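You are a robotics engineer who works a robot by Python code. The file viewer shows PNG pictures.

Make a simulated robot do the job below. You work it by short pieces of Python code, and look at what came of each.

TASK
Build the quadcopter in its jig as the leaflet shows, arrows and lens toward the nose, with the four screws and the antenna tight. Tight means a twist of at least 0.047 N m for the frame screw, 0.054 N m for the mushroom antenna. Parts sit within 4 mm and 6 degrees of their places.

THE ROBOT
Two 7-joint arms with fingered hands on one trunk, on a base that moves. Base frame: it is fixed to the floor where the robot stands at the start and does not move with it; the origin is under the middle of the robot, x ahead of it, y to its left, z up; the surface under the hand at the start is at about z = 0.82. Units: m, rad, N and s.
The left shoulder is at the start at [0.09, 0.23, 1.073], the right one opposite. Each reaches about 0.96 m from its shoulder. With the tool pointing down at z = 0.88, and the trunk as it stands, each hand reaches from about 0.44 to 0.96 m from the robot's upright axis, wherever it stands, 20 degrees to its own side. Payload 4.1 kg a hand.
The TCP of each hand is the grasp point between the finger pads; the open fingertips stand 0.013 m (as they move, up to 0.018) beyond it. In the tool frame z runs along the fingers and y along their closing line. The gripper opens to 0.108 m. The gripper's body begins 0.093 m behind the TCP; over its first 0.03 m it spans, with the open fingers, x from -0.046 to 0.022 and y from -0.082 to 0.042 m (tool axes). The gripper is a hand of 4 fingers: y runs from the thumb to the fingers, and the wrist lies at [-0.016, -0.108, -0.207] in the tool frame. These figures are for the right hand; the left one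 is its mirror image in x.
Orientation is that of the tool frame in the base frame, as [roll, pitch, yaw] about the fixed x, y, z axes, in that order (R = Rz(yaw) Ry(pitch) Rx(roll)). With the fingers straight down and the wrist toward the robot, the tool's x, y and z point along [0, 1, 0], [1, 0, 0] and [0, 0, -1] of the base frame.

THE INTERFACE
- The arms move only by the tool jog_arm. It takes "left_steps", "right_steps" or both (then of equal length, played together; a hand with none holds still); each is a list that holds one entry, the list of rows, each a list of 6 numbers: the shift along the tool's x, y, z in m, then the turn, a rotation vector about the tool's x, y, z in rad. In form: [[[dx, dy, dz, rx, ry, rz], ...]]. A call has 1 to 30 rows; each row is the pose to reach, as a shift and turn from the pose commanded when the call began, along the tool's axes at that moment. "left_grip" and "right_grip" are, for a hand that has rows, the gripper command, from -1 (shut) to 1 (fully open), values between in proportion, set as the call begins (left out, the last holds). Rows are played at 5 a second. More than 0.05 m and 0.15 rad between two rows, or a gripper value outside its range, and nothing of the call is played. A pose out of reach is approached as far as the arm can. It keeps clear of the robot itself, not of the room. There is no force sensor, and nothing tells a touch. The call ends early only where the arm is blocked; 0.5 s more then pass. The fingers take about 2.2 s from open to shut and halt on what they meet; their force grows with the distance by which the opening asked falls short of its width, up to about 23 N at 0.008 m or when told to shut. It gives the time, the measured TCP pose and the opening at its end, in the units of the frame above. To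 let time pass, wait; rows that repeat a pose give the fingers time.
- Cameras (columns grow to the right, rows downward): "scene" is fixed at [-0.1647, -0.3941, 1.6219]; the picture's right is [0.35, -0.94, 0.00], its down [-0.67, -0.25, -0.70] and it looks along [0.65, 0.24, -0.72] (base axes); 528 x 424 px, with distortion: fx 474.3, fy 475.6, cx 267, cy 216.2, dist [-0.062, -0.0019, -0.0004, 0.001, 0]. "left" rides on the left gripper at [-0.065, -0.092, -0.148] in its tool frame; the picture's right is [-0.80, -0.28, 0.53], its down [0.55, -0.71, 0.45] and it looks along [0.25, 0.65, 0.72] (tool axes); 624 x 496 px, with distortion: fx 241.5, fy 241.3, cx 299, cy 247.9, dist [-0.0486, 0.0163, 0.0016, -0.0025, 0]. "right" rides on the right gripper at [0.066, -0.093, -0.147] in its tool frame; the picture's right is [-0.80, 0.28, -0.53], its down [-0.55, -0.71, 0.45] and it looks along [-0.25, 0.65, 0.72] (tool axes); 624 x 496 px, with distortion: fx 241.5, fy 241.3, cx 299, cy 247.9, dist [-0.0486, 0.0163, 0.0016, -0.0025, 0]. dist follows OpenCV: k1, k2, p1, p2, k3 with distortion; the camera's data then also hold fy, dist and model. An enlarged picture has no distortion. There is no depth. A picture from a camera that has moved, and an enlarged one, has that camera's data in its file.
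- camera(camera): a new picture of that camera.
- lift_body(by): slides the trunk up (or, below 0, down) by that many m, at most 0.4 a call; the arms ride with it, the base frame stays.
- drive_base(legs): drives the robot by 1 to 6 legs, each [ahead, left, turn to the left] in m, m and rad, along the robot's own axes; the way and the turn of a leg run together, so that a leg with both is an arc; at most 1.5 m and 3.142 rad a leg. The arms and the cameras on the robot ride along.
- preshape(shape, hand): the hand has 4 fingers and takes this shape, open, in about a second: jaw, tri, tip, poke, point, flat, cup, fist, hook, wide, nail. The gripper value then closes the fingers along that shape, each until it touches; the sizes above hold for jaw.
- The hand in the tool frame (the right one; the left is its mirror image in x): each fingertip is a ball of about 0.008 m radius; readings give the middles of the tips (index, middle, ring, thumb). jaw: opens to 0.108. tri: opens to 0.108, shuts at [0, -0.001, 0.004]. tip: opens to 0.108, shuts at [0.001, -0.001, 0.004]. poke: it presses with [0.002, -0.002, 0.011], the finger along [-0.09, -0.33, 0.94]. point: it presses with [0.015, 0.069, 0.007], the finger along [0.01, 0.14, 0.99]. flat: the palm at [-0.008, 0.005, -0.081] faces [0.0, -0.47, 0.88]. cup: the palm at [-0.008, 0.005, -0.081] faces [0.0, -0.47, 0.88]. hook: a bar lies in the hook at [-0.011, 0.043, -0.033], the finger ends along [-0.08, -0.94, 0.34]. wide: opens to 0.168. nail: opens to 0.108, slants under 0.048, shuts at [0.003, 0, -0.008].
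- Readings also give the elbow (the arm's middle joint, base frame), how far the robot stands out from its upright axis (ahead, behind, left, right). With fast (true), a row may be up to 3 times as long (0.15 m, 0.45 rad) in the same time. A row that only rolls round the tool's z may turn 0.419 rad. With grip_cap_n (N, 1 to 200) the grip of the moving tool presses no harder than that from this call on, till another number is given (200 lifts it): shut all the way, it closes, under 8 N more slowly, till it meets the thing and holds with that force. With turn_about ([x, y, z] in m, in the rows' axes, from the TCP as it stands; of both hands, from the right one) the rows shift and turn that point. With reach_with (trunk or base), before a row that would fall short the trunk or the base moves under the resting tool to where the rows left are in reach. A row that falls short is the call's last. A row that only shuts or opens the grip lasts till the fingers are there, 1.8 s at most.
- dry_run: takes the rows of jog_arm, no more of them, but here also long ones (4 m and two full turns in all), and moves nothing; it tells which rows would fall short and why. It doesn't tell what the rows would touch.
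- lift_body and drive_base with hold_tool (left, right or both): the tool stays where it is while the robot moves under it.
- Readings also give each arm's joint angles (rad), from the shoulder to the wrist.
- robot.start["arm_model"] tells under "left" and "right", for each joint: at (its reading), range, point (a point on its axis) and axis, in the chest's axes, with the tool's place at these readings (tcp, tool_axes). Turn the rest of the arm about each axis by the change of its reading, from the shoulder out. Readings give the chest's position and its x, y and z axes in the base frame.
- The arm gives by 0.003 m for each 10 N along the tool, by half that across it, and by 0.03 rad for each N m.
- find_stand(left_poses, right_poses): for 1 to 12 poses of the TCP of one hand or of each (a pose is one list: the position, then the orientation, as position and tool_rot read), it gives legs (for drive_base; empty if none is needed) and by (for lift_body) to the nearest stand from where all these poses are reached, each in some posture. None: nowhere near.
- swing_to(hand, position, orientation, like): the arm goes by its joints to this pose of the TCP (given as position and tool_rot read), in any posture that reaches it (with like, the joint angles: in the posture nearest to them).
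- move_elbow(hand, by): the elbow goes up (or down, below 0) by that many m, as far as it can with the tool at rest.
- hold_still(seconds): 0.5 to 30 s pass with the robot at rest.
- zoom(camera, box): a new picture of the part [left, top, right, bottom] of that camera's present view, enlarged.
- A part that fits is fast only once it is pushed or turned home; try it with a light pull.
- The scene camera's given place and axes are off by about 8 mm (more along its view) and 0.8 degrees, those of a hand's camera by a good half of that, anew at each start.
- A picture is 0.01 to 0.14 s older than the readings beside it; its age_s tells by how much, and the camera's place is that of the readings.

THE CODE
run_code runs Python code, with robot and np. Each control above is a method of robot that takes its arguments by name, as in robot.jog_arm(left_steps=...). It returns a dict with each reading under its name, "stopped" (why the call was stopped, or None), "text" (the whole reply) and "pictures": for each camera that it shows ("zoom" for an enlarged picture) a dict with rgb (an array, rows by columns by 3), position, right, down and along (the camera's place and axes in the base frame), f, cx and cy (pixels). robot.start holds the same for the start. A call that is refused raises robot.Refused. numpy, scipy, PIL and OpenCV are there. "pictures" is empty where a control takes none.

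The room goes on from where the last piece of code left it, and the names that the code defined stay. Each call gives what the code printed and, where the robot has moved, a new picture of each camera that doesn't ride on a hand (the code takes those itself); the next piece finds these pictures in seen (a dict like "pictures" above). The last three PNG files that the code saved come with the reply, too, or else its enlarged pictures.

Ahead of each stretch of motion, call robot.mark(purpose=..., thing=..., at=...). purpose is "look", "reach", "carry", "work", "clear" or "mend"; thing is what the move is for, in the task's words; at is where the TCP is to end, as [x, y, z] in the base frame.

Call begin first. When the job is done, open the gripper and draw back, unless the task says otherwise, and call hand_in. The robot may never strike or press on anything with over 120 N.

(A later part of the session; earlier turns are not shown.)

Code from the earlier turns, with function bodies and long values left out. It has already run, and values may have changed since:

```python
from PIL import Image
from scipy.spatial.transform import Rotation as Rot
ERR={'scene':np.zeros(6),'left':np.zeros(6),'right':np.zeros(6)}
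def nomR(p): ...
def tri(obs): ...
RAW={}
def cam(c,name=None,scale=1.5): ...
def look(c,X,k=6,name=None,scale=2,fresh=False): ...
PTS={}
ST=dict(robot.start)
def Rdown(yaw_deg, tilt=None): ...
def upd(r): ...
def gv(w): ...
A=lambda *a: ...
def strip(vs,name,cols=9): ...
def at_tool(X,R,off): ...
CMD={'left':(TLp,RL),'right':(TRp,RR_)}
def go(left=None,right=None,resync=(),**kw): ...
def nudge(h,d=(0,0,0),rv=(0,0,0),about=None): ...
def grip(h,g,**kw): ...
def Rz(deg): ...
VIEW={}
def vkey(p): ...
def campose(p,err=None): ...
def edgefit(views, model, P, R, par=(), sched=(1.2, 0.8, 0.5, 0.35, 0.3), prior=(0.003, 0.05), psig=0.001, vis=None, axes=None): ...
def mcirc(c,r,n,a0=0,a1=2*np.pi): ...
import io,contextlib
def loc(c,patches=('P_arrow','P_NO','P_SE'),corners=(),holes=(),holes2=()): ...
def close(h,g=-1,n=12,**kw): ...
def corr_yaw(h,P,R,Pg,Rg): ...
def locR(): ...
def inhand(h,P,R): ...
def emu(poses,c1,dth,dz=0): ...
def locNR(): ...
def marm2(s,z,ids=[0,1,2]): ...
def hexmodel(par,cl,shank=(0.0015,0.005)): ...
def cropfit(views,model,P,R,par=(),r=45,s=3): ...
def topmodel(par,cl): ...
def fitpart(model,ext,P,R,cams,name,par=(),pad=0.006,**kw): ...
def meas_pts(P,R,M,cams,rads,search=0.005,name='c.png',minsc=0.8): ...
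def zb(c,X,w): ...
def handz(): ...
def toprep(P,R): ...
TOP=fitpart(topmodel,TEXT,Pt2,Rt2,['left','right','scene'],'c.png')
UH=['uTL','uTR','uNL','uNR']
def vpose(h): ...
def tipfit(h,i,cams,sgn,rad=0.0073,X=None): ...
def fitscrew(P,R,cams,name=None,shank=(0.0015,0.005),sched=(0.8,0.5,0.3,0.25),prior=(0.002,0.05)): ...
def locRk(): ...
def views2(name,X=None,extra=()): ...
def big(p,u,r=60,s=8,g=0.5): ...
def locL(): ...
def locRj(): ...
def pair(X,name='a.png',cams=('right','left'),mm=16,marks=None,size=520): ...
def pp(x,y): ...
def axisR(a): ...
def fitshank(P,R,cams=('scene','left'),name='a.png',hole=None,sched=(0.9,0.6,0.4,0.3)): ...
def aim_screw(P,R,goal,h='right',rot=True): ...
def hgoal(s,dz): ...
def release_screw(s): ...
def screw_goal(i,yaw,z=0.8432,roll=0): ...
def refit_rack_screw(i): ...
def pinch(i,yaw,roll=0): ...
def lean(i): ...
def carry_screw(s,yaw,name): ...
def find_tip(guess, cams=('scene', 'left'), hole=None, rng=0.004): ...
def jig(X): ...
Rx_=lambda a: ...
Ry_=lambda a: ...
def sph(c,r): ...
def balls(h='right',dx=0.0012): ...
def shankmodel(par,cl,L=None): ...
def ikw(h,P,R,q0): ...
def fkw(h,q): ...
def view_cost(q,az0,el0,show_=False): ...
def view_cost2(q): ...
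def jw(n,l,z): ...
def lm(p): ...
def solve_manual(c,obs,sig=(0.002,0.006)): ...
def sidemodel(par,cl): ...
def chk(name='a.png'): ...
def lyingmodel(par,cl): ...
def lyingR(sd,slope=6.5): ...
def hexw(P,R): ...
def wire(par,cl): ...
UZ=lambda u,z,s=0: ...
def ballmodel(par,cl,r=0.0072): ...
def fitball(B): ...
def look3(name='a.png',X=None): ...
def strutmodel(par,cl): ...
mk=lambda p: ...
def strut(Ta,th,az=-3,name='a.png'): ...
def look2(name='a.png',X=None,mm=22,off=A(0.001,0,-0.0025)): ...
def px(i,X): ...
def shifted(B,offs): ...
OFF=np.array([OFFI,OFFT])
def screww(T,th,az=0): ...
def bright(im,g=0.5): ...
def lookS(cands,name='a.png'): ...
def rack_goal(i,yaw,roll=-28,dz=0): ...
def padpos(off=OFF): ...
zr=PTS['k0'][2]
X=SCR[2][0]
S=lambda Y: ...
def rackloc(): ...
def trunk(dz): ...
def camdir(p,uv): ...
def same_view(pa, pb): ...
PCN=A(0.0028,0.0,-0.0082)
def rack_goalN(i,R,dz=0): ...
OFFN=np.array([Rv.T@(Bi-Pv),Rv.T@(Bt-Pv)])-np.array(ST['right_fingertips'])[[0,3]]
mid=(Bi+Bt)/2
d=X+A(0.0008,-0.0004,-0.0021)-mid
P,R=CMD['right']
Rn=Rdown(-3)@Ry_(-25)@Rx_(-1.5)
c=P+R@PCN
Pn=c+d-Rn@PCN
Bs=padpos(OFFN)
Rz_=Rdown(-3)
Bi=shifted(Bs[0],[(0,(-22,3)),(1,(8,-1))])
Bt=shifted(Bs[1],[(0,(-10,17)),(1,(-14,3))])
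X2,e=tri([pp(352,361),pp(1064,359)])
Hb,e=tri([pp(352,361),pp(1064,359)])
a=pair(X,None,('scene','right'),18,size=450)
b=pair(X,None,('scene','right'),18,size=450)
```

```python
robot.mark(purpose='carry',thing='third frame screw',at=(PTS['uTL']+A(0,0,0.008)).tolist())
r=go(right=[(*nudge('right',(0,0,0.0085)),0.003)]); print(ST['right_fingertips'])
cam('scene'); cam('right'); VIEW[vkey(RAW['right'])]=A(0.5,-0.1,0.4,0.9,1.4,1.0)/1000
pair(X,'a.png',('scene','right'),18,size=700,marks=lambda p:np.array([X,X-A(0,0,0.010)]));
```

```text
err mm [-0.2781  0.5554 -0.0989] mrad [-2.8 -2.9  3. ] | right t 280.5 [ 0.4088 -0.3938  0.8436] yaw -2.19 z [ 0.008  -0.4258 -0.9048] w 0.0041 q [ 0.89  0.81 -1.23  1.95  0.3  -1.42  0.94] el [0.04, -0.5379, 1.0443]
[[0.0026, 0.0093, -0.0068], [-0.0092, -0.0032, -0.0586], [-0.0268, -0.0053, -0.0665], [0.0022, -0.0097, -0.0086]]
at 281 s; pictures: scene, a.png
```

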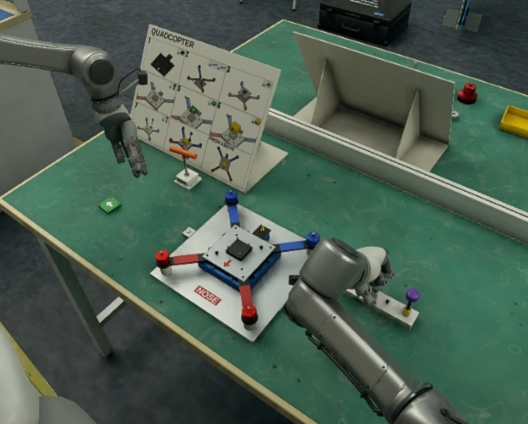

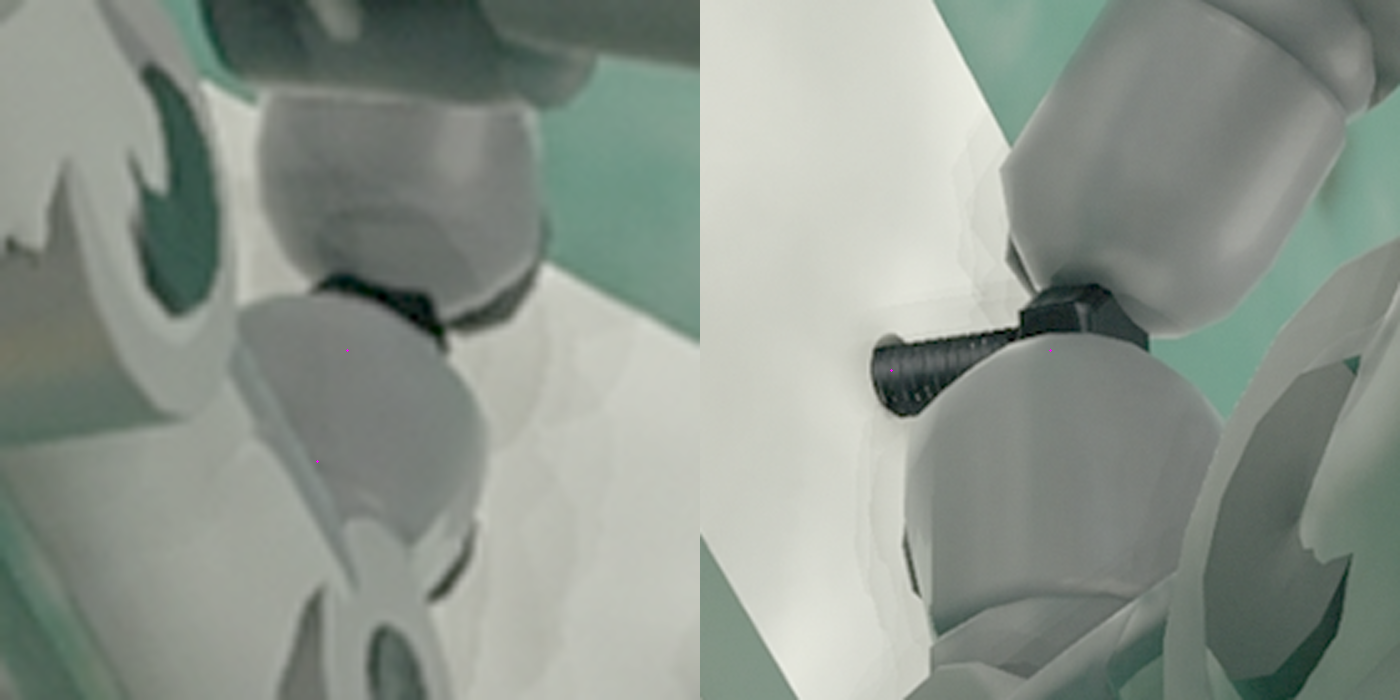

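```python
U=PTS['uTL']; P,R=CMD['right']; tip0=A(X[0],X[1],zr-0.0013)
Q=Rz(-10); RT=Q@R; Tg=U+A(0,0,0.0055)+Q@(P-tip0)
robot.mark(purpose='carry',thing='third frame screw',at=Tg.tolist())
mid=P+(Tg-P)*0.25; mid[2]=0.897; top=Tg+(P-Tg)*0.07; top[2]=0.908
r=go(right=[(P+A(0,0,0.012),R,0.006),(mid,Rz(-3)@R,0.03,0.12),(top,RT,0.03,0.12),(Tg,RT,0.012)]); print(ST['right_fingertips'])
def locJ():
    cam('scene')
    loc('left',patches=(),holes=[UH]); loc('right',patches=('P_red',),holes=[UH])
locJ()
pair(U+A(0,0,0.007),'a.png',('left','right','scene'),16,size=620,marks=lambda p:np.vstack([mcirc(U,0.00255,30)[0],U+np.outer(np.arange(0,0.0101,0.001),A(0,0,1))]));
```

```text
err mm [ 1.3586 -0.6079 -0.4778] mrad [-0.8 -4.9  1.4] | right t 284.6 [ 0.4462 -0.0913  0.8766] yaw -12.29 z [-0.0646 -0.4183 -0.906 ] w 0.0014 q [ 1.31  0.15 -1.48  1.65  0.59 -1.84  1.45] el [0.2142, -0.3119, 1.0908]
[[0.0042, 0.0067, -0.0073], [-0.0095, -0.0046, -0.0577], [-0.0265, -0.0067, -0.0661], [0.0021, -0.0066, -0.0109]]
('loc left 1 pts, med px 0.09 bad []', array([ 0.3,  0.5, -0.7, -1.6,  2.1,  0.7]))
P_red [-0.2 -0.2] 0.92 ('loc right 3 pts, med px 0.02 bad []', array([-0.1, -0.1,  0.1,  0.3, -0.1,  0.2]))
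at 285 s; pictures: scene, a.png
```

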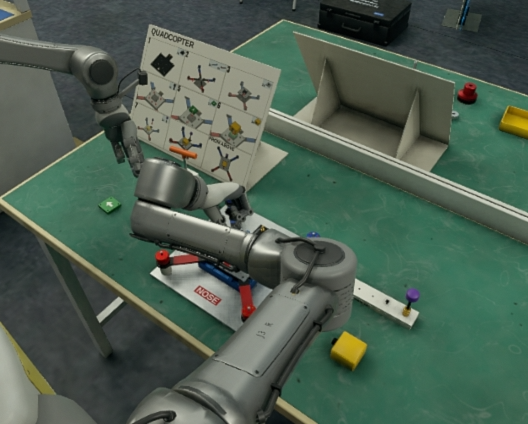

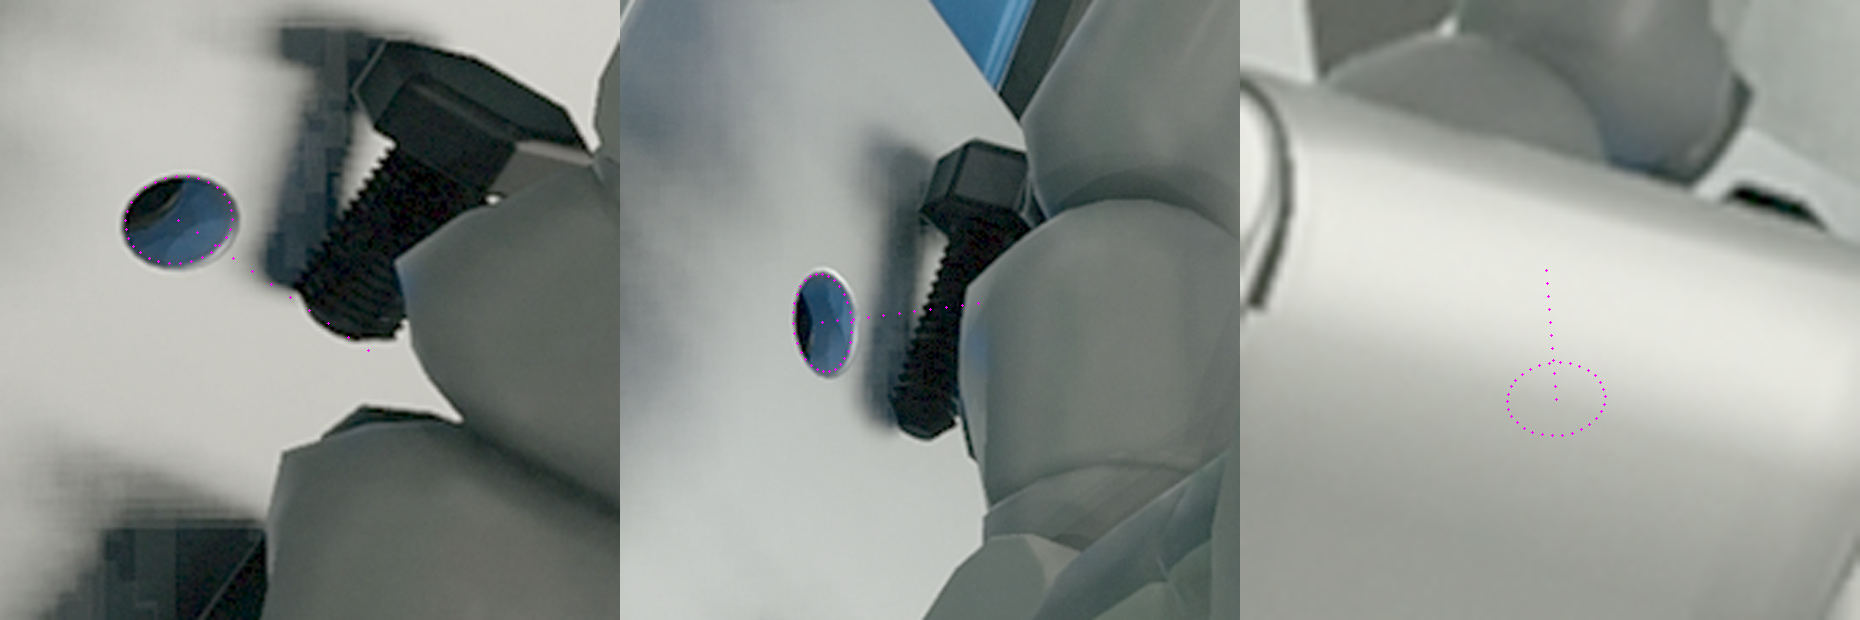

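```python
Hs,e=tri([pp(468,118),pp(978,188)]); Ts,e2=tri([pp(345,315),pp(922,422)]); print(jig(Hs)*1000,e,jig(Ts)*1000,e2,jig(U)*1000)
ax=(Hs-Ts)/np.linalg.norm(Hs-Ts)
vs=[look(c,(Hs+Ts)/2,6) for c in('left','right')]
print(np.degrees(np.arctan2(ax[1],ax[0])),np.degrees(np.arcsin(ax[2])),np.linalg.norm(Hs-Ts))
pair((Hs+Ts)/2,'a.png',('left','right'),35,size=800);
```

```text
[-44.6548 -28.4728   3.5722] [0.00042933551157021916, 0.0004293355115702306] [-31.9908 -24.5996   1.7088] [4.953787240510154e-05, 4.953787240516213e-05] [-32.64   -32.3849  -0.2153]
1.2659777017510687 8.009454173541975 0.013373556279142315
at 285 s; pictures: a.png
```

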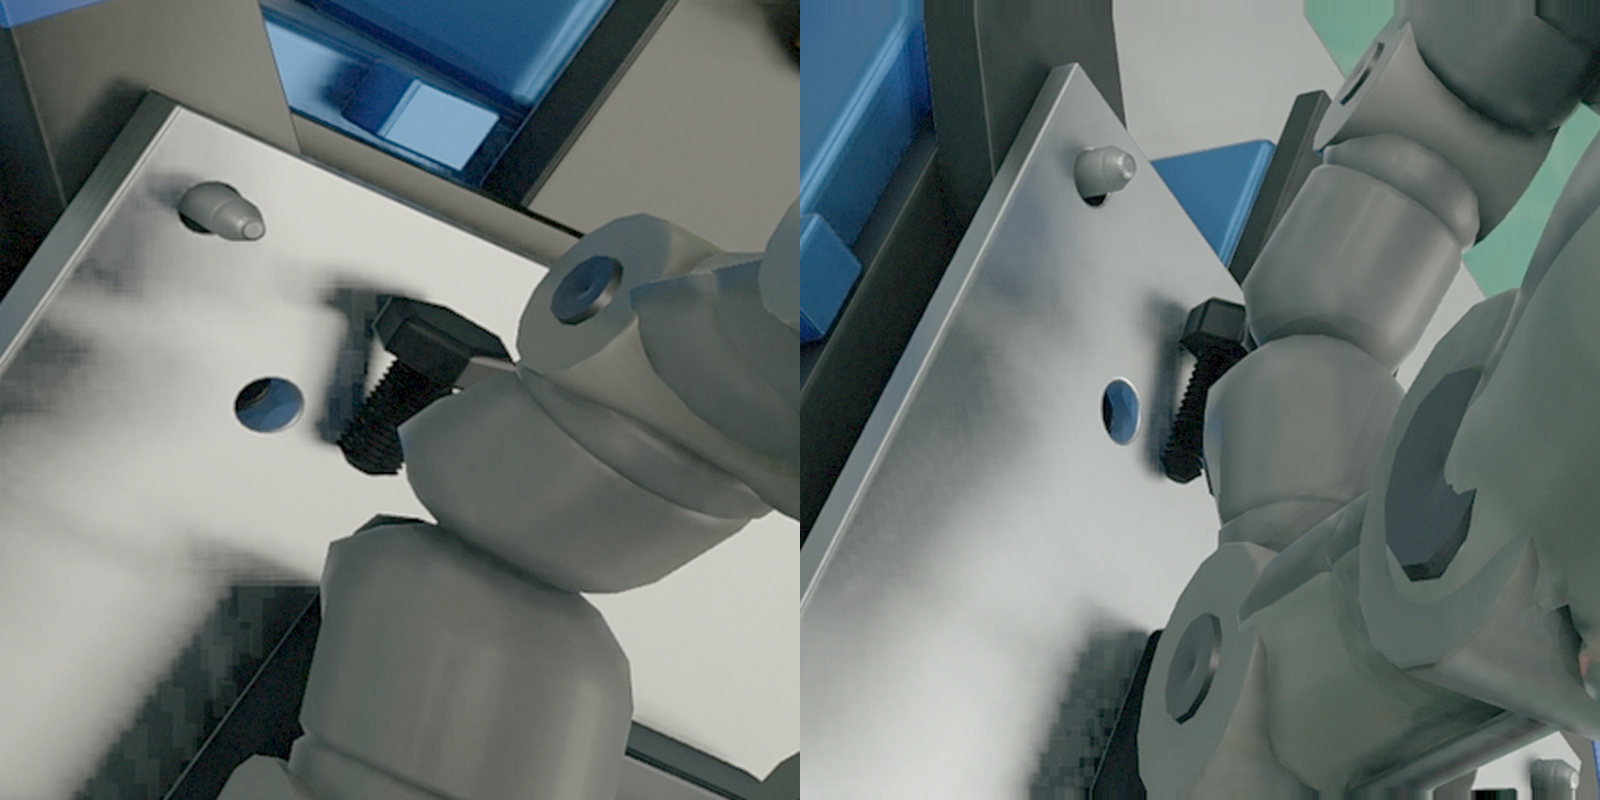

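```python
RW_=Rdown(73.5)@Rx_(-5); Cw=jw(-34.2,32.4,0)
Tw=at_tool(Cw+A(0,0,0.0095-0.0025),RW_,PCN); P,R=CMD['right']
robot.mark(purpose='mend',thing='fallen third screw',at=Tw.tolist())
r=go(right=[(P+A(0,0,0.016),R,0.008),(Tw+A(0,0,0.026),RW_,0.02,0.14),(Tw+A(0,0,0.006),RW_,0.008)],rg=gv(0.018),grip_cap_n=200); print(ST['right_fingertips'])
cam('scene'); loc('left',patches=(),holes=[UH]); locRj()
OFFZ=np.array([[0.0008,-0.001,-0.0033],[0.0011,0.0004,-0.0037]]); Bs=padpos(OFFZ); S=lambda Y: np.round(jig(Y)*[1000,-1000,1000],2); print(S(Bs[0]),S(Bs[1]))
pair(Cw+A(0,0,0.008),'a.png',('scene','left','right'),28,size=620,marks=lambda p:np.vstack([sph(Bs[0],0.0072)(p),sph(Bs[1],0.008)(p),[Hs,Ts]]));
```

```text
err mm [0.5766 0.1574 0.0963] mrad [ 1.4 -3.5 -5.6] | right t 288.9 [ 0.4514 -0.0862  0.8699] yaw 73.19 z [ 0.0288  0.0848 -0.996 ] w 0.0174 q [ 1.35  0.53 -1.42  1.65  1.66 -0.68 -0.38] el [0.1801, -0.4423, 1.1475]
[[0.0023, 0.0168, -0.0082], [-0.0092, -0.0034, -0.0514], [-0.0273, -0.0077, -0.0601], [0.0014, -0.0167, -0.0089]]
('loc left 1 pts, med px 0.07 bad []', array([ 0.2,  0.4, -0.7, -1.9,  2.1,  0.4]))
P_NO [ 0.7 -0.1] 0.97 P_SE [ 0.7 -0.2] 0.96 P_red [0.5 0.4] 0.98 ('loc right 4 pts, med px 0.61 bad []', array([-0.4,  0.7, -0.4,  0.2,  0.4,  7.3]))
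[-34.62  47.32  17.42] [-34.45  15.25  15.57]
at 289 s; pictures: scene, a.png
```

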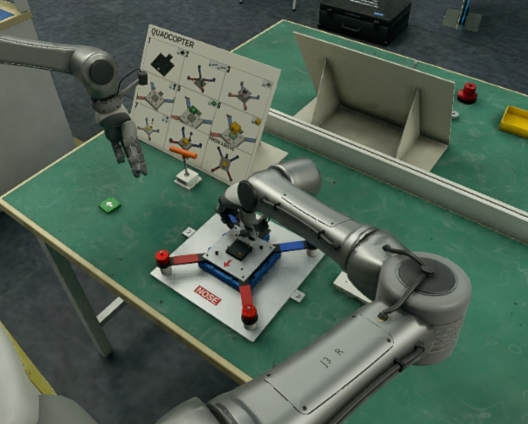

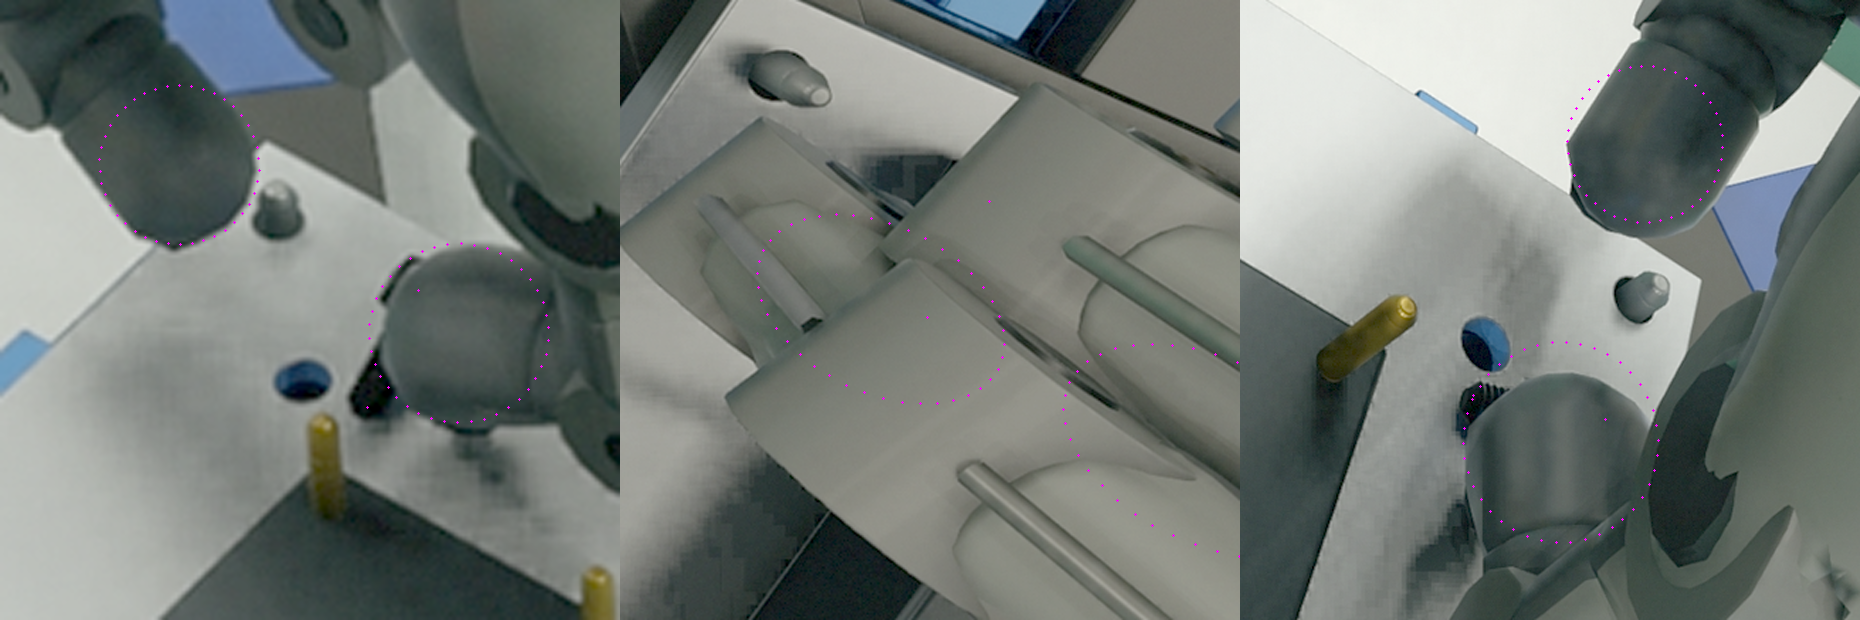

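```python
lw=Rz(74.26)@A(1,0,0); nw=Rz(164.26)@A(1,0,0)
P,R=CMD['right']; R2=Rdown(73.5)@Rx_(-3); Pn=P+R@PCN+lw*0.0014+nw*0.0004-A(0,0,0.0062)-R2@PCN
r=go(right=[(Pn+A(0,0,0.003),R2,0.002,0.03),(Pn,R2,0.002)])
cam('scene'); locRj(); Bs=padpos(OFFZ); print(S(Bs[0]),S(Bs[1]))
a=pair(Cw+A(0,0,0.004),None,('scene','right'),20,size=460)
r=grip('right',gv(0.001),grip_cap_n=2)
cam('scene'); locRj(); Bs=padpos(OFFZ); print(S(Bs[0]),S(Bs[1]))
b=pair(Cw+A(0,0,0.004),None,('scene','right'),20,size=460,marks=lambda p:mcirc(U,0.00255,30)[0]); strip(a+b,'a.png',4)
```

```text
err mm [ 1.4629 -0.2248  0.6163] mrad [-2.  -0.5 -3.6] | right t 290.4 [ 0.4522 -0.0854  0.8642] yaw 73.30 z [ 0.0155  0.0481 -0.9987] w 0.0182 q [ 1.36  0.51 -1.43  1.63  1.65 -0.71 -0.36] el [0.1842, -0.4371, 1.1523]
P_NO [-2.2  0.4] 0.97 P_SE [-2.3  0.3] 0.97 P_red [-2.3  0.8] 0.98 ('loc right 5 pts, med px 0.59 bad []', array([1.9, 1.9, 0.7, 1. , 0.5, 5.2]))
[-37.87  49.31  11.16] [-37.82  17.19  10.56]
right t 291.3 [ 0.4519 -0.0851  0.864 ] yaw 73.30 z [ 0.0161  0.0501 -0.9986] w 0.0033 q [ 1.36  0.51 -1.44  1.63  1.65 -0.7  -0.36] el [0.1842, -0.4371, 1.1523]
[[0.0032, 0.0087, -0.0071], [-0.0087, -0.0042, -0.0521], [-0.0273, -0.0077, -0.0601], [0.0023, -0.0084, -0.0093]]
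P_NO [-2.1  0.6] 0.97 P_SE [-2.2  0.4] 0.96 P_red [-2.3  0.9] 0.98 ('loc right 4 pts, med px 0.45 bad []', array([ 1.8,  1.9,  0.9, -0. , -0.3,  5.8]))
[-36.41  41.45   9.12] [-36.69  25.62  10.87]
at 292 s; pictures: scene, a.png
```

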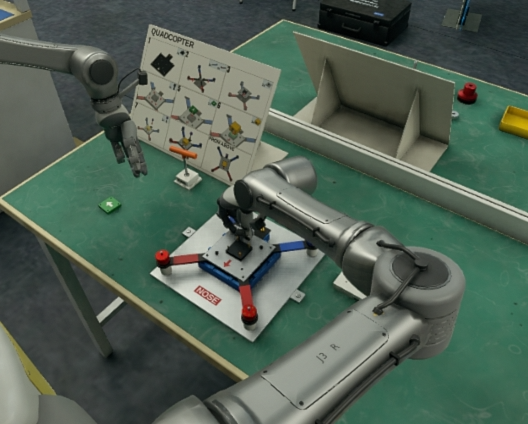

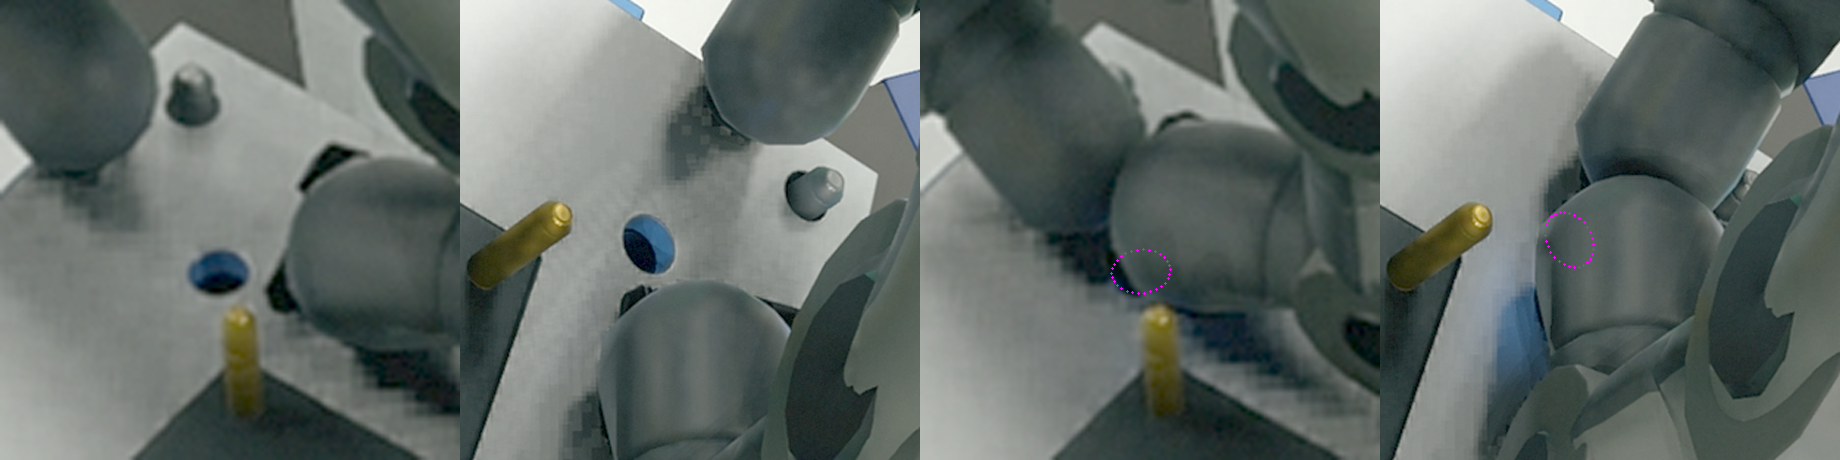

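```python
r=grip('right',gv(0.012),grip_cap_n=200)
P,R=CMD['right']; RS=Rdown(-20); Ts_=at_tool(jw(-37.8,32,8.6)-A(0,0,0.0025),RS,(0.001,-0.001,0.004))
r=go(right=[(P+A(0,0,0.016),R,0.008),(Ts_+A(0,0,0.034),RS,0.02,0.14)])
cam('scene'); loc('left',patches=(),holes=[UH]); loc('right',patches=('P_red',),holes=[UH])
pair(jw(-38,32,3),'a.png',('left','right','scene'),18,size=620,marks=lambda p:mcirc(U,0.00255,30)[0]);
```

```text
right t 292.8 [ 0.4519 -0.0854  0.8638] yaw 73.35 z [ 0.0154  0.0482 -0.9987] w 0.0131 q [ 1.36  0.51 -1.44  1.63  1.65 -0.7  -0.36] el [0.1842, -0.4371, 1.1523]
[[0.002, 0.0139, -0.0089], [-0.0087, -0.0042, -0.0521], [-0.0273, -0.0077, -0.0601], [0.0003, -0.0143, -0.0088]]
 err mm [0.4101 0.3907 0.5275] mrad [-1.6 -4.3 -0.7] | right t 296.5 [ 0.4523 -0.0885  0.9096] yaw -20.04 z [ 0.0043 -0.0016 -1.    ] w 0.0118 q [ 1.28  0.33 -1.37  1.84  0.64 -1.65  1.73] el [0.1985, -0.3783, 1.1026]
('loc left 1 pts, med px 0.07 bad []', array([ 0.2,  0.4, -0.7, -2. ,  2.2,  0.4]))
P_red [-0.5 -1.4] 0.95 ('loc right 2 pts, med px 0.15 bad []', array([-0.9, -0.3,  0.1,  0.3, -0.7,  1. ]))
at 297 s; pictures: scene, a.png
```

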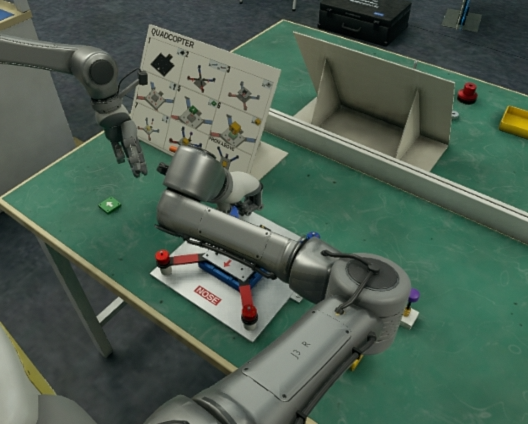

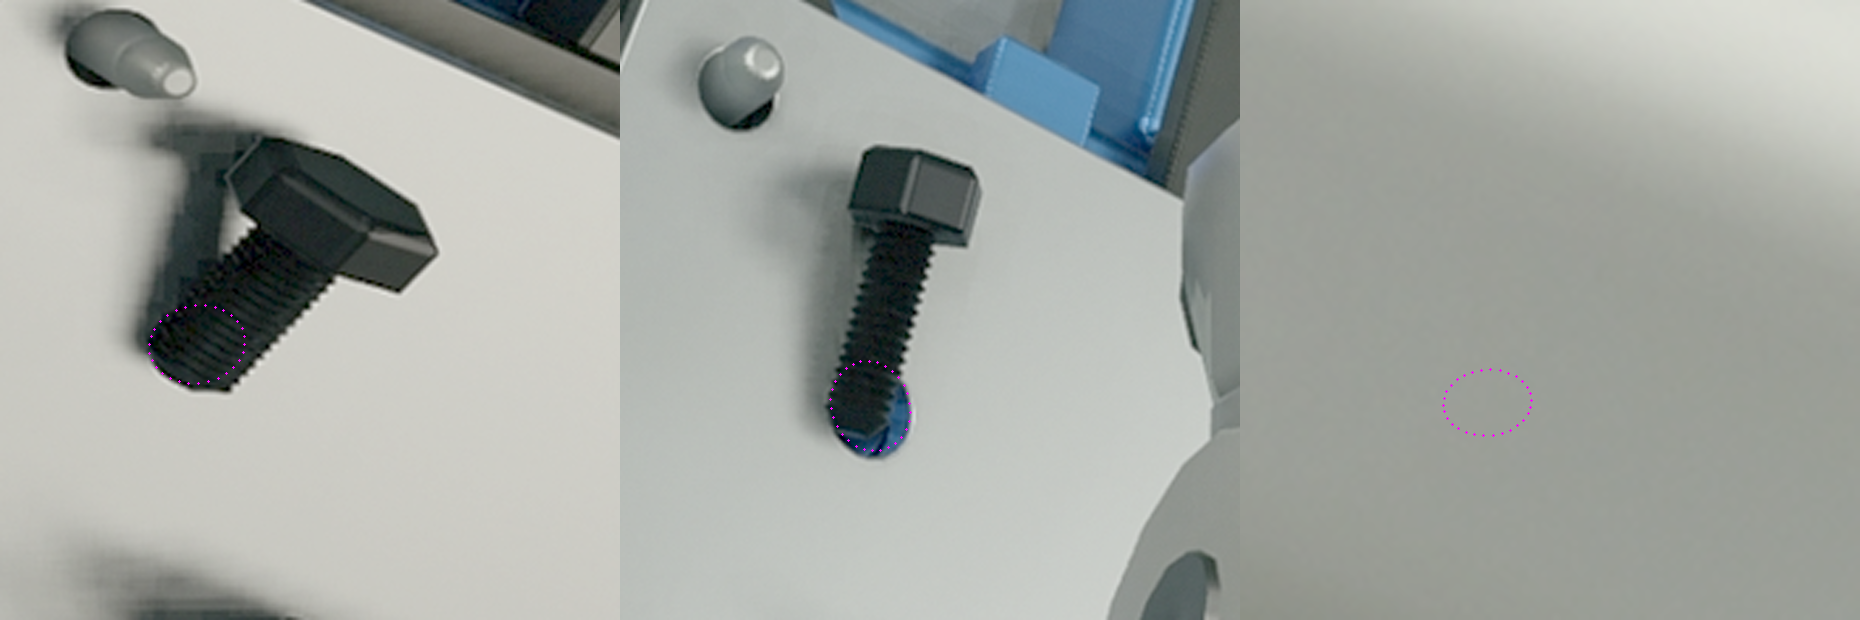

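```python
Hs,e=tri([pp(333,212),pp(915,194)]); Ts,e2=tri([pp(190,362),pp(859,424)]); print(S(Hs),e,S(Ts),e2,S(U))
ax=(Hs-Ts)/np.linalg.norm(Hs-Ts)
vs=[look(c,(Hs+Ts)/2,6) for c in('left','right')]
P2,R2,_=edgefit(vs,strutmodel,Ts,axisR(ax),sched=(0.7,0.4,0.3,0.25),prior=(0.0007,0.1))
print('tip',S(P2),'head',S(P2+R2[:,2]*0.0137),'theta',np.degrees(np.arcsin(R2[2,2])),'dir',np.degrees(np.arctan2(R2[1,2],R2[0,2])))
pair(jw(-38,32,3),'a.png',('left','right'),12,size=620,marks=lambda p:np.vstack([P2+strutmodel((),R2.T@(campose(p)[0]-P2))[0]@R2.T,P2+mcirc([0,0,0],0.0015,16)[0]@R2.T,P2+mcirc([0,0,0.012],0.0036,24)[0]@R2.T,mcirc(U,0.00255,30)[0]]));
```

```text
[-43.86  35.13   3.66] [0.0001396779060023648, 0.0001396779060023775] [-31.42  32.62   0.02] [0.00022205593193082393, 0.0002220559319308023] [-32.64  32.38  -0.22]
 fit: [('left', 24, 0.06), ('right', 24, 0.08)] P [ 0.4452 -0.0845  0.8657] ypr [16.92 74.9  23.02] 
tip [-31.13  33.31   0.69] head [-44.27  35.37   3.97] theta 13.871765195903874 dir -6.834217748435143
at 297 s; pictures: a.png
```

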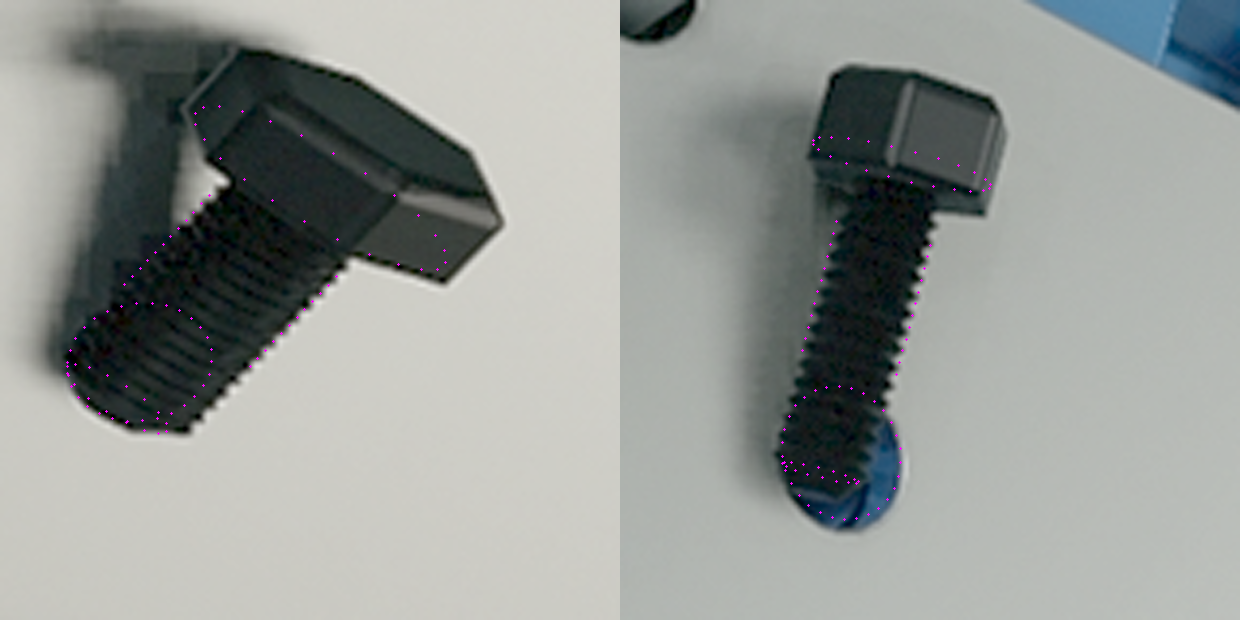

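```python
ud=Rz(-4)@A(1,0,0); un=np.cross(A(0,0,1),ud)
UZ=lambda u,z,s=0: U+ud*u*0.001+un*s*0.001+A(0,0,z*0.001)
S=lambda X: np.round(A((X-U)@ud,(X-U)@un,X[2]-U[2])*1000,2)
print(S(P2),S(P2+R2[:,2]*0.0137))
RS=Rdown(-5)@Ry_(-9); MIDT=A(-0.0016,-0.0006,0.0025)
Ts_=at_tool(UZ(5.0,8.8,-0.1),RS,MIDT)
r=upd(robot.preshape(shape='tip',hand='right'))
P,R=CMD['right']
r=go(right=[(Ts_+A(0,0,0.031),RS,0.0008,0.05),(Ts_+A(0,0,0.005)-ud*0.001,RS,0.006)],rg=gv(0.020)); print(ST['right_fingertips'])
Bs=look2(off=OFF,mm=24)
```

```text
[-1.29  1.22  0.91] [12.    0.56  4.19]
 err mm [ 1.417  -0.394  -0.2761] mrad [-1.1 -2.5 -2.1] | right t 300.5 [ 0.4526 -0.0847  0.8805] yaw -5.12 z [-0.0115 -0.1569 -0.9875] w 0.0199 q [ 1.31  0.32 -1.47  1.8   0.62 -1.53  1.51] el [0.2038, -0.3726, 1.1096]
[[0.0003, 0.0168, 0.0052], [-0.0102, -0.0039, -0.0508], [-0.0276, -0.0075, -0.0594], [-0.0011, -0.0182, 0.0026]]
index [22.25  0.31 11.47] thumb [-11.01   1.03  13.38] [[0.0003, 0.0168, 0.0052], [-0.0102, -0.0039, -0.0508], [-0.0276, -0.0075, -0.0594], [-0.0011, -0.0182, 0.0026]] 0.0199
at 301 s; pictures: scene, a.png
```

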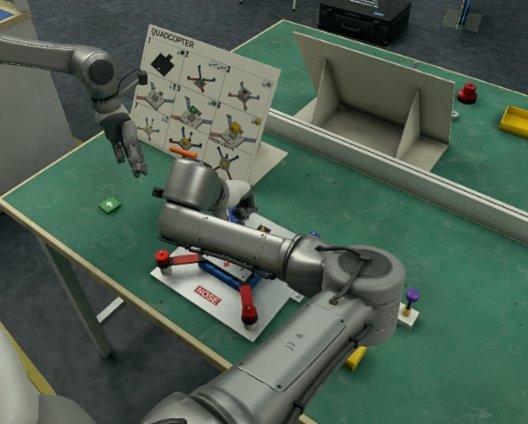

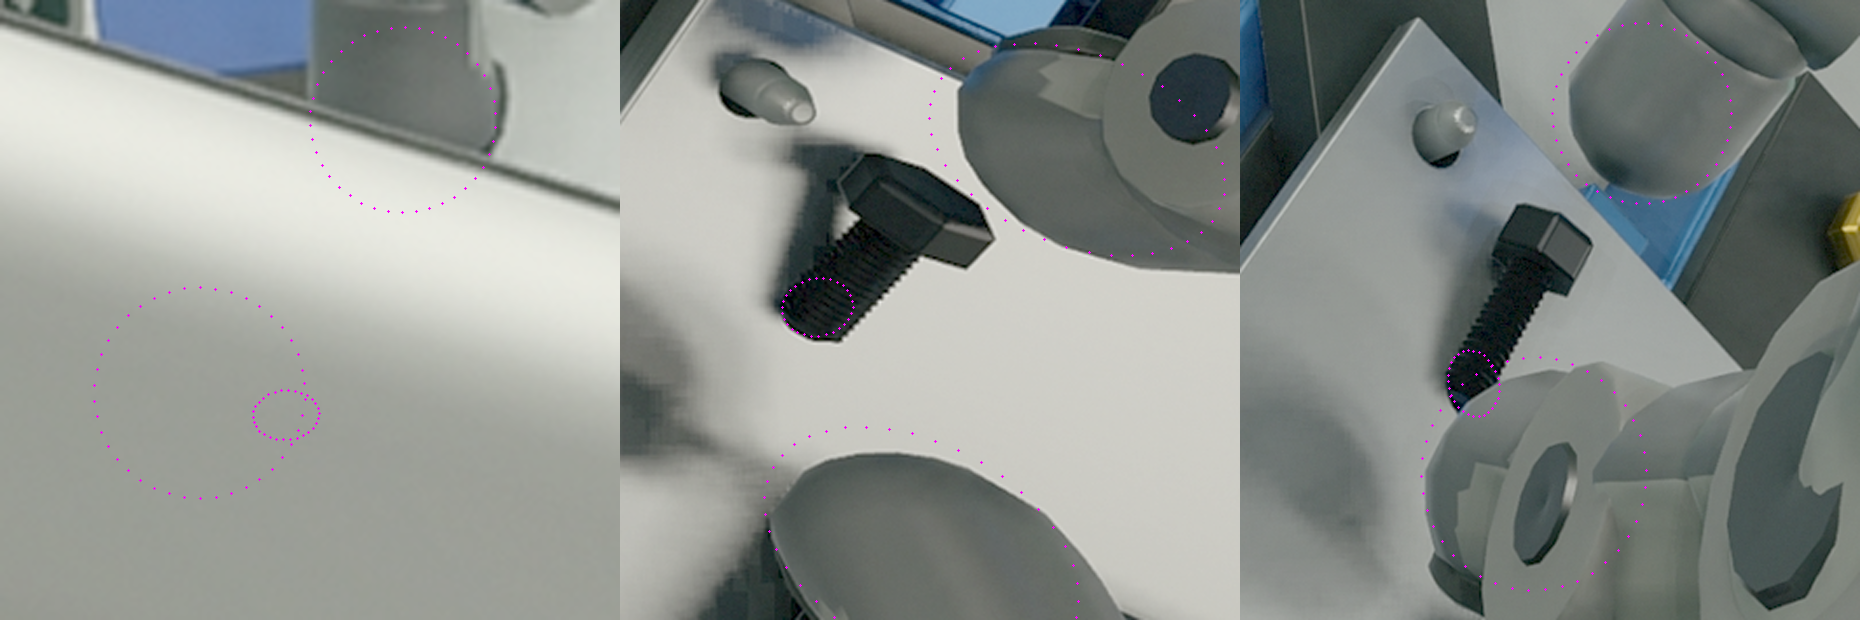

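```python
Bi=shifted(Bs[0],[(1,(27,3)),(2,(15,-5))]); Bt=shifted(Bs[1],[(1,(8,22)),(2,(4,13))])
Pv,Rv=vpose('right'); OFF3=np.array([Rv.T@(Bi-Pv),Rv.T@(Bt-Pv)])-np.array(ST['right_fingertips'])[[0,3]]
d=UZ(5.2,8.9,0.1)-(Bi+Bt)/2; print(S(U+d))
r=go(right=[(*nudge('right',d),0.0015)]); Bs=look2(off=OFF3,mm=20)
```

```text
[22.86 -0.33 12.45] [0.05 0.05]
[-12.15   0.91  14.24] [0.04 0.04]
[-0.16 -0.19 -4.45]
 err mm [ 0.4879  1.0862 -0.9301] mrad [-1.  -0.5 -2.4] | right t 301.7 [ 0.4515 -0.0834  0.8754] yaw -5.14 z [-0.0135 -0.1568 -0.9875] w 0.0203 q [ 1.31  0.31 -1.48  1.79  0.62 -1.53  1.51] el [0.2033, -0.3717, 1.1041]
index [23.02 -0.17  8.31] thumb [-11.99   1.06  10.13] [[0.0003, 0.0168, 0.0052], [-0.0102, -0.0039, -0.0508], [-0.0276, -0.0075, -0.0594], [-0.0011, -0.0182, 0.0026]] 0.0203
at 302 s; pictures: scene, a.png
```

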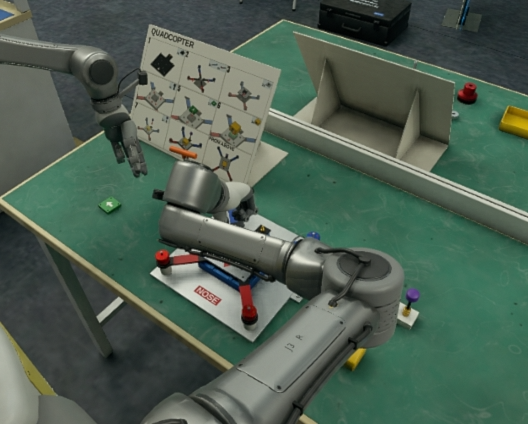

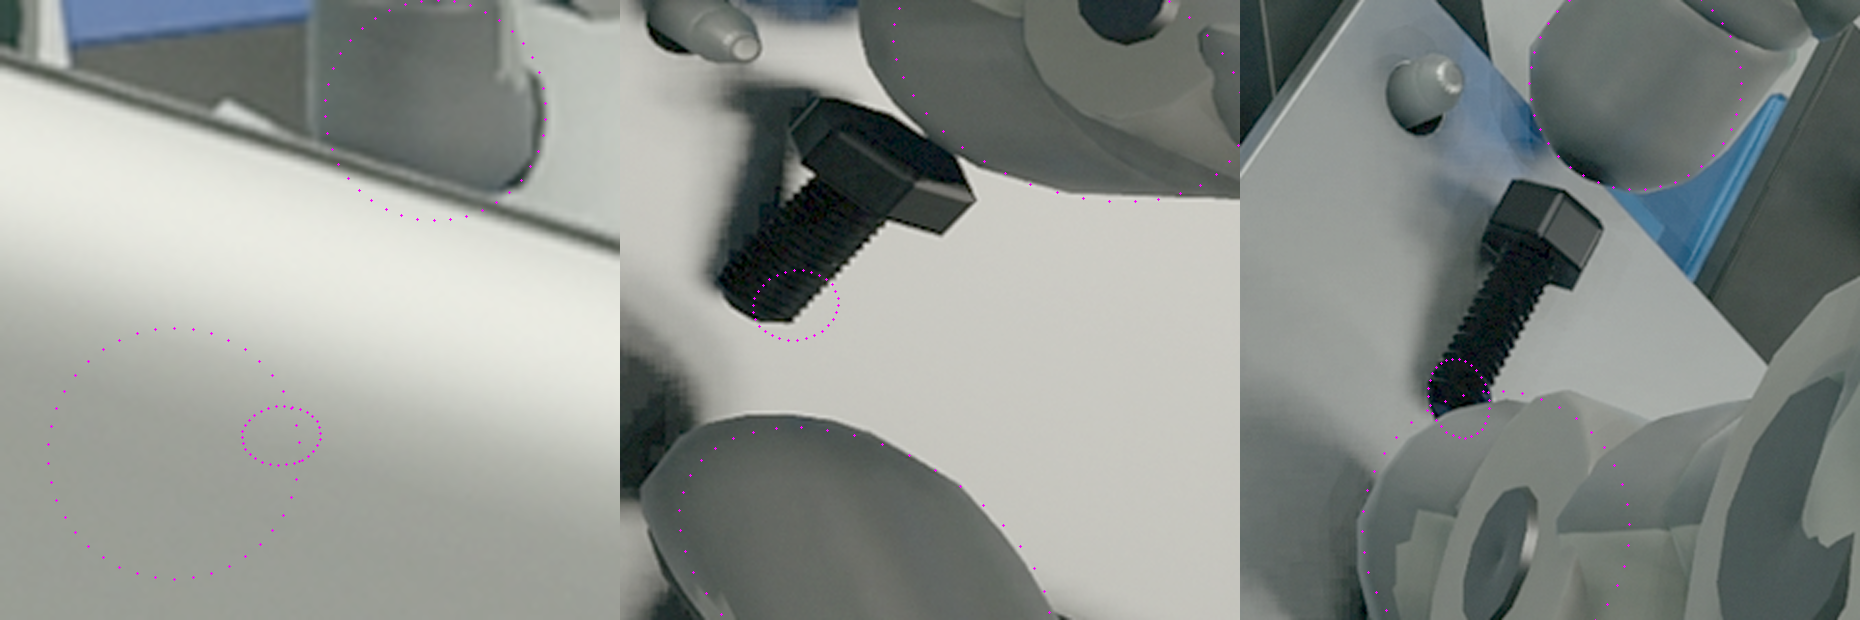

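```python
def setcam(c,c1,R1):
    p=RAW[c]; k=vkey(p); VIEW.pop(k,None); R=nomR(p); VIEW[k]=np.r_[R.T@(c1-np.array(p['position'])),Rot.from_matrix(R.T@R1).as_rotvec()]-ERR[c]
def locplate(c,sched=(2,1.2,0.6,0.4),k=3.2,fresh=True):
    if fresh: cam(c)
    VIEW.pop(vkey(RAW[c]),None); v=[look(c,TOP[0],k)]
    with contextlib.redirect_stdout(io.StringIO()) as o: P,R,_=edgefit(v,topmodel,TOP[0],TOP[1],sched=sched,prior=(0.001,0.004))
    c0,R0=campose(RAW[c]); Q=TOP[1]@R.T; setcam(c,TOP[0]+Q@(c0-P),Q@R0); print(c,o.getvalue().strip()[:36],np.round(VIEW[vkey(RAW[c])]*1000,1))
def look2(name='a.png',X=None,mm=22,off=A(0.001,0,-0.0025),marks=None):
    cam('scene'); locplate('left'); locplate('right')
    Pv,Rv=vpose('right'); t=np.array(ST['right_fingertips'])[[0,3]]+off; Bs=Pv+t@Rv.T; print('index',S(Bs[0]),'thumb',S(Bs[1]),ST['right_fingertips'],ST['right_width'])
    ims=pair(UZ(5,7) if X is None else X,None,('left','right'),mm,size=700,marks=marks or (lambda p:np.vstack([sph(Bs[0],0.0072)(p),sph(Bs[1],0.008)(p),mcirc(U,0.00255,30)[0]]))); Image.fromarray(bright(np.hstack(ims),0.7)).save(name); return Bs
close('right',n=1,grip_cap_n=2); Bs=look2(off=OFF3,mm=18)
```

```text
right t 302.6 [ 0.4514 -0.0832  0.8758] yaw -5.14 z [-0.0135 -0.1568 -0.9875] w 0.0142 q [ 1.31  0.31 -1.48  1.79  0.62 -1.53  1.51] el [0.2033, -0.3717, 1.1041]
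[[0.0008, 0.0142, 0.0033], [-0.0102, -0.0039, -0.0508], [-0.0276, -0.0075, -0.0594], [-0.0003, -0.0129, 0.0019]]
left fit: [('left', 189, 0.22)] P [ 0.407 [  4.6  -1.   -3.4  -5.9 -16.8   3.3]
right fit: [('right', 209, 0.08)] P [ 0.40 [-1.6  0.7  1.6  0.4  3.2  0.5]
index [19.79  0.63  8.5 ] thumb [-7.31  1.88  9.06] [[0.0008, 0.0142, 0.0033], [-0.0102, -0.0039, -0.0508], [-0.0276, -0.0075, -0.0594], [-0.0003, -0.0129, 0.0019]] 0.0142
at 303 s; pictures: scene, a.png
```

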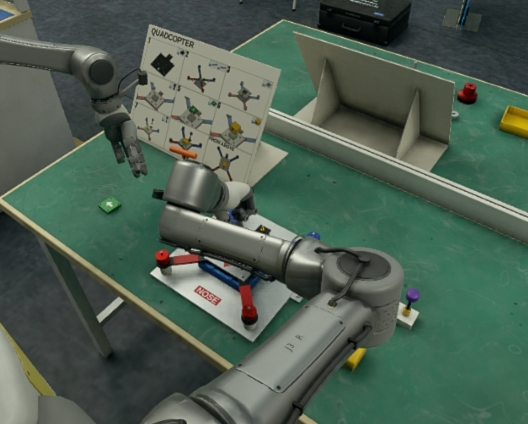

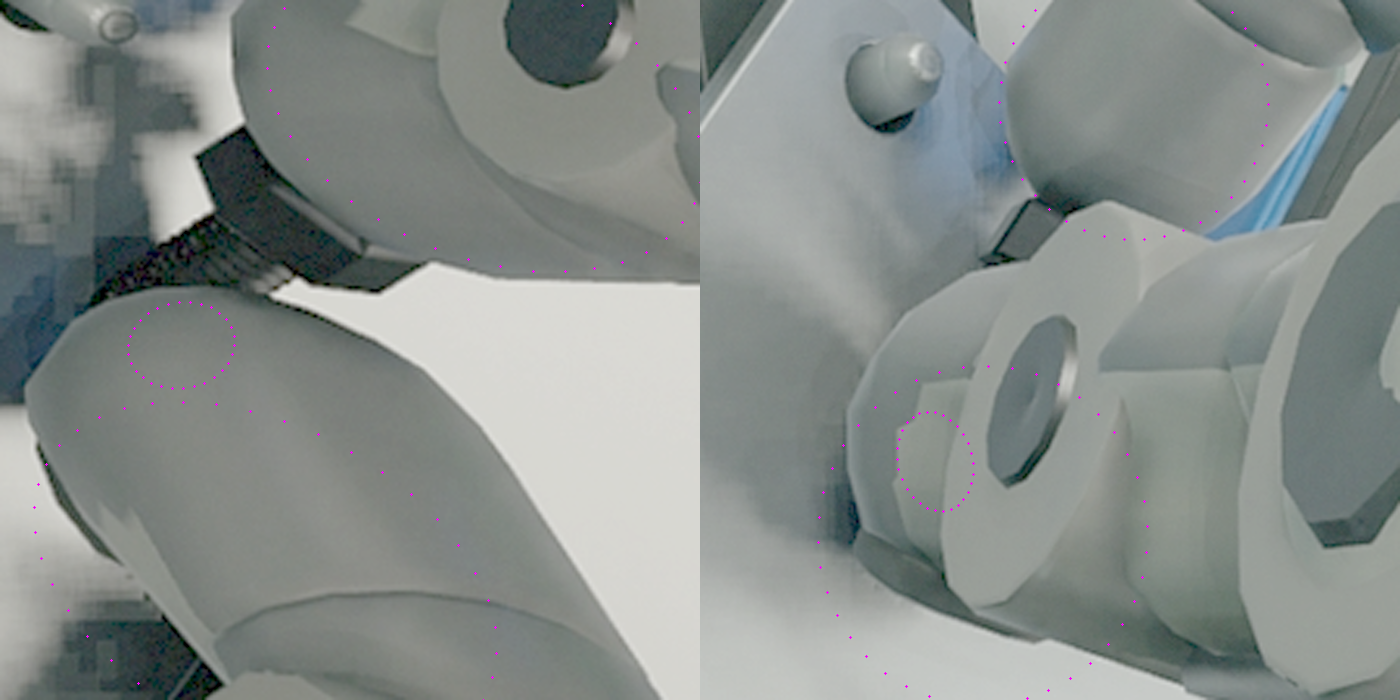

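```python
LCAM=None
def locLf():
    # the left hand stands still: fix its camera on the tall pin and the free holes
    loc('left',patches=(),holes=[UH])
TB=UZ(-6,8.6)-A(0,0,0.0025)
r=go(right=[(*nudge('right',-ud*0.0004+A(0,0,0.0003),-un*np.radians(11),about=TB),0.002,0.04)])
def lookS(cands,name='a.png'):
    cam('left'); VIEW[vkey(RAW['left'])]=A(0.2,0.4,-0.7,-2.0,2.2,0.4)/1000
    p=look('left',PTS['tTL'],6); print(ST['right_fingertips'],ST['right_width'])
    ims=[bright(pair(UZ(5,5),None,('left',),15,size=640,marks=lambda p:np.vstack([mcirc(U,0.00255,30)[0],[A(*PTS['tTL'][:2],0.8692)]]+([screww(UZ(*c[:2]),c[2])] if c else [])))[0],0.6) for c in cands]
    locplate('right'); ims+=[bright(pair(UZ(5,7),None,('right',),18,size=640,marks=lambda p:mcirc(U,0.00255,30)[0])[0],0.6)]
    Image.fromarray(np.hstack(ims)).save(name)
lookS([None,(-1.6,-0.4,32)])
```

```text
err mm [-0.2793 -0.728  -2.1286] mrad [ 1.9  0.4 -2.7] | right t 305.0 [ 0.4491 -0.0851  0.8764] yaw -5.20 z [ 0.1736 -0.1676 -0.9704] w 0.0054 q [ 1.28  0.33 -1.56  1.87  0.38 -1.55  1.63] el [0.1964, -0.3768, 1.095]
[[0.0008, 0.0128, 0.004], [-0.0104, -0.0044, -0.0551], [-0.0276, -0.0069, -0.063], [0.0022, -0.0031, 0.0029]] 0.0054
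right fit: [('right', 223, 0.07)] P [ 0.40 [ 0.2  2.2  0.5  5.5  1.6 -0.9]
at 305 s; pictures: scene, a.png
```

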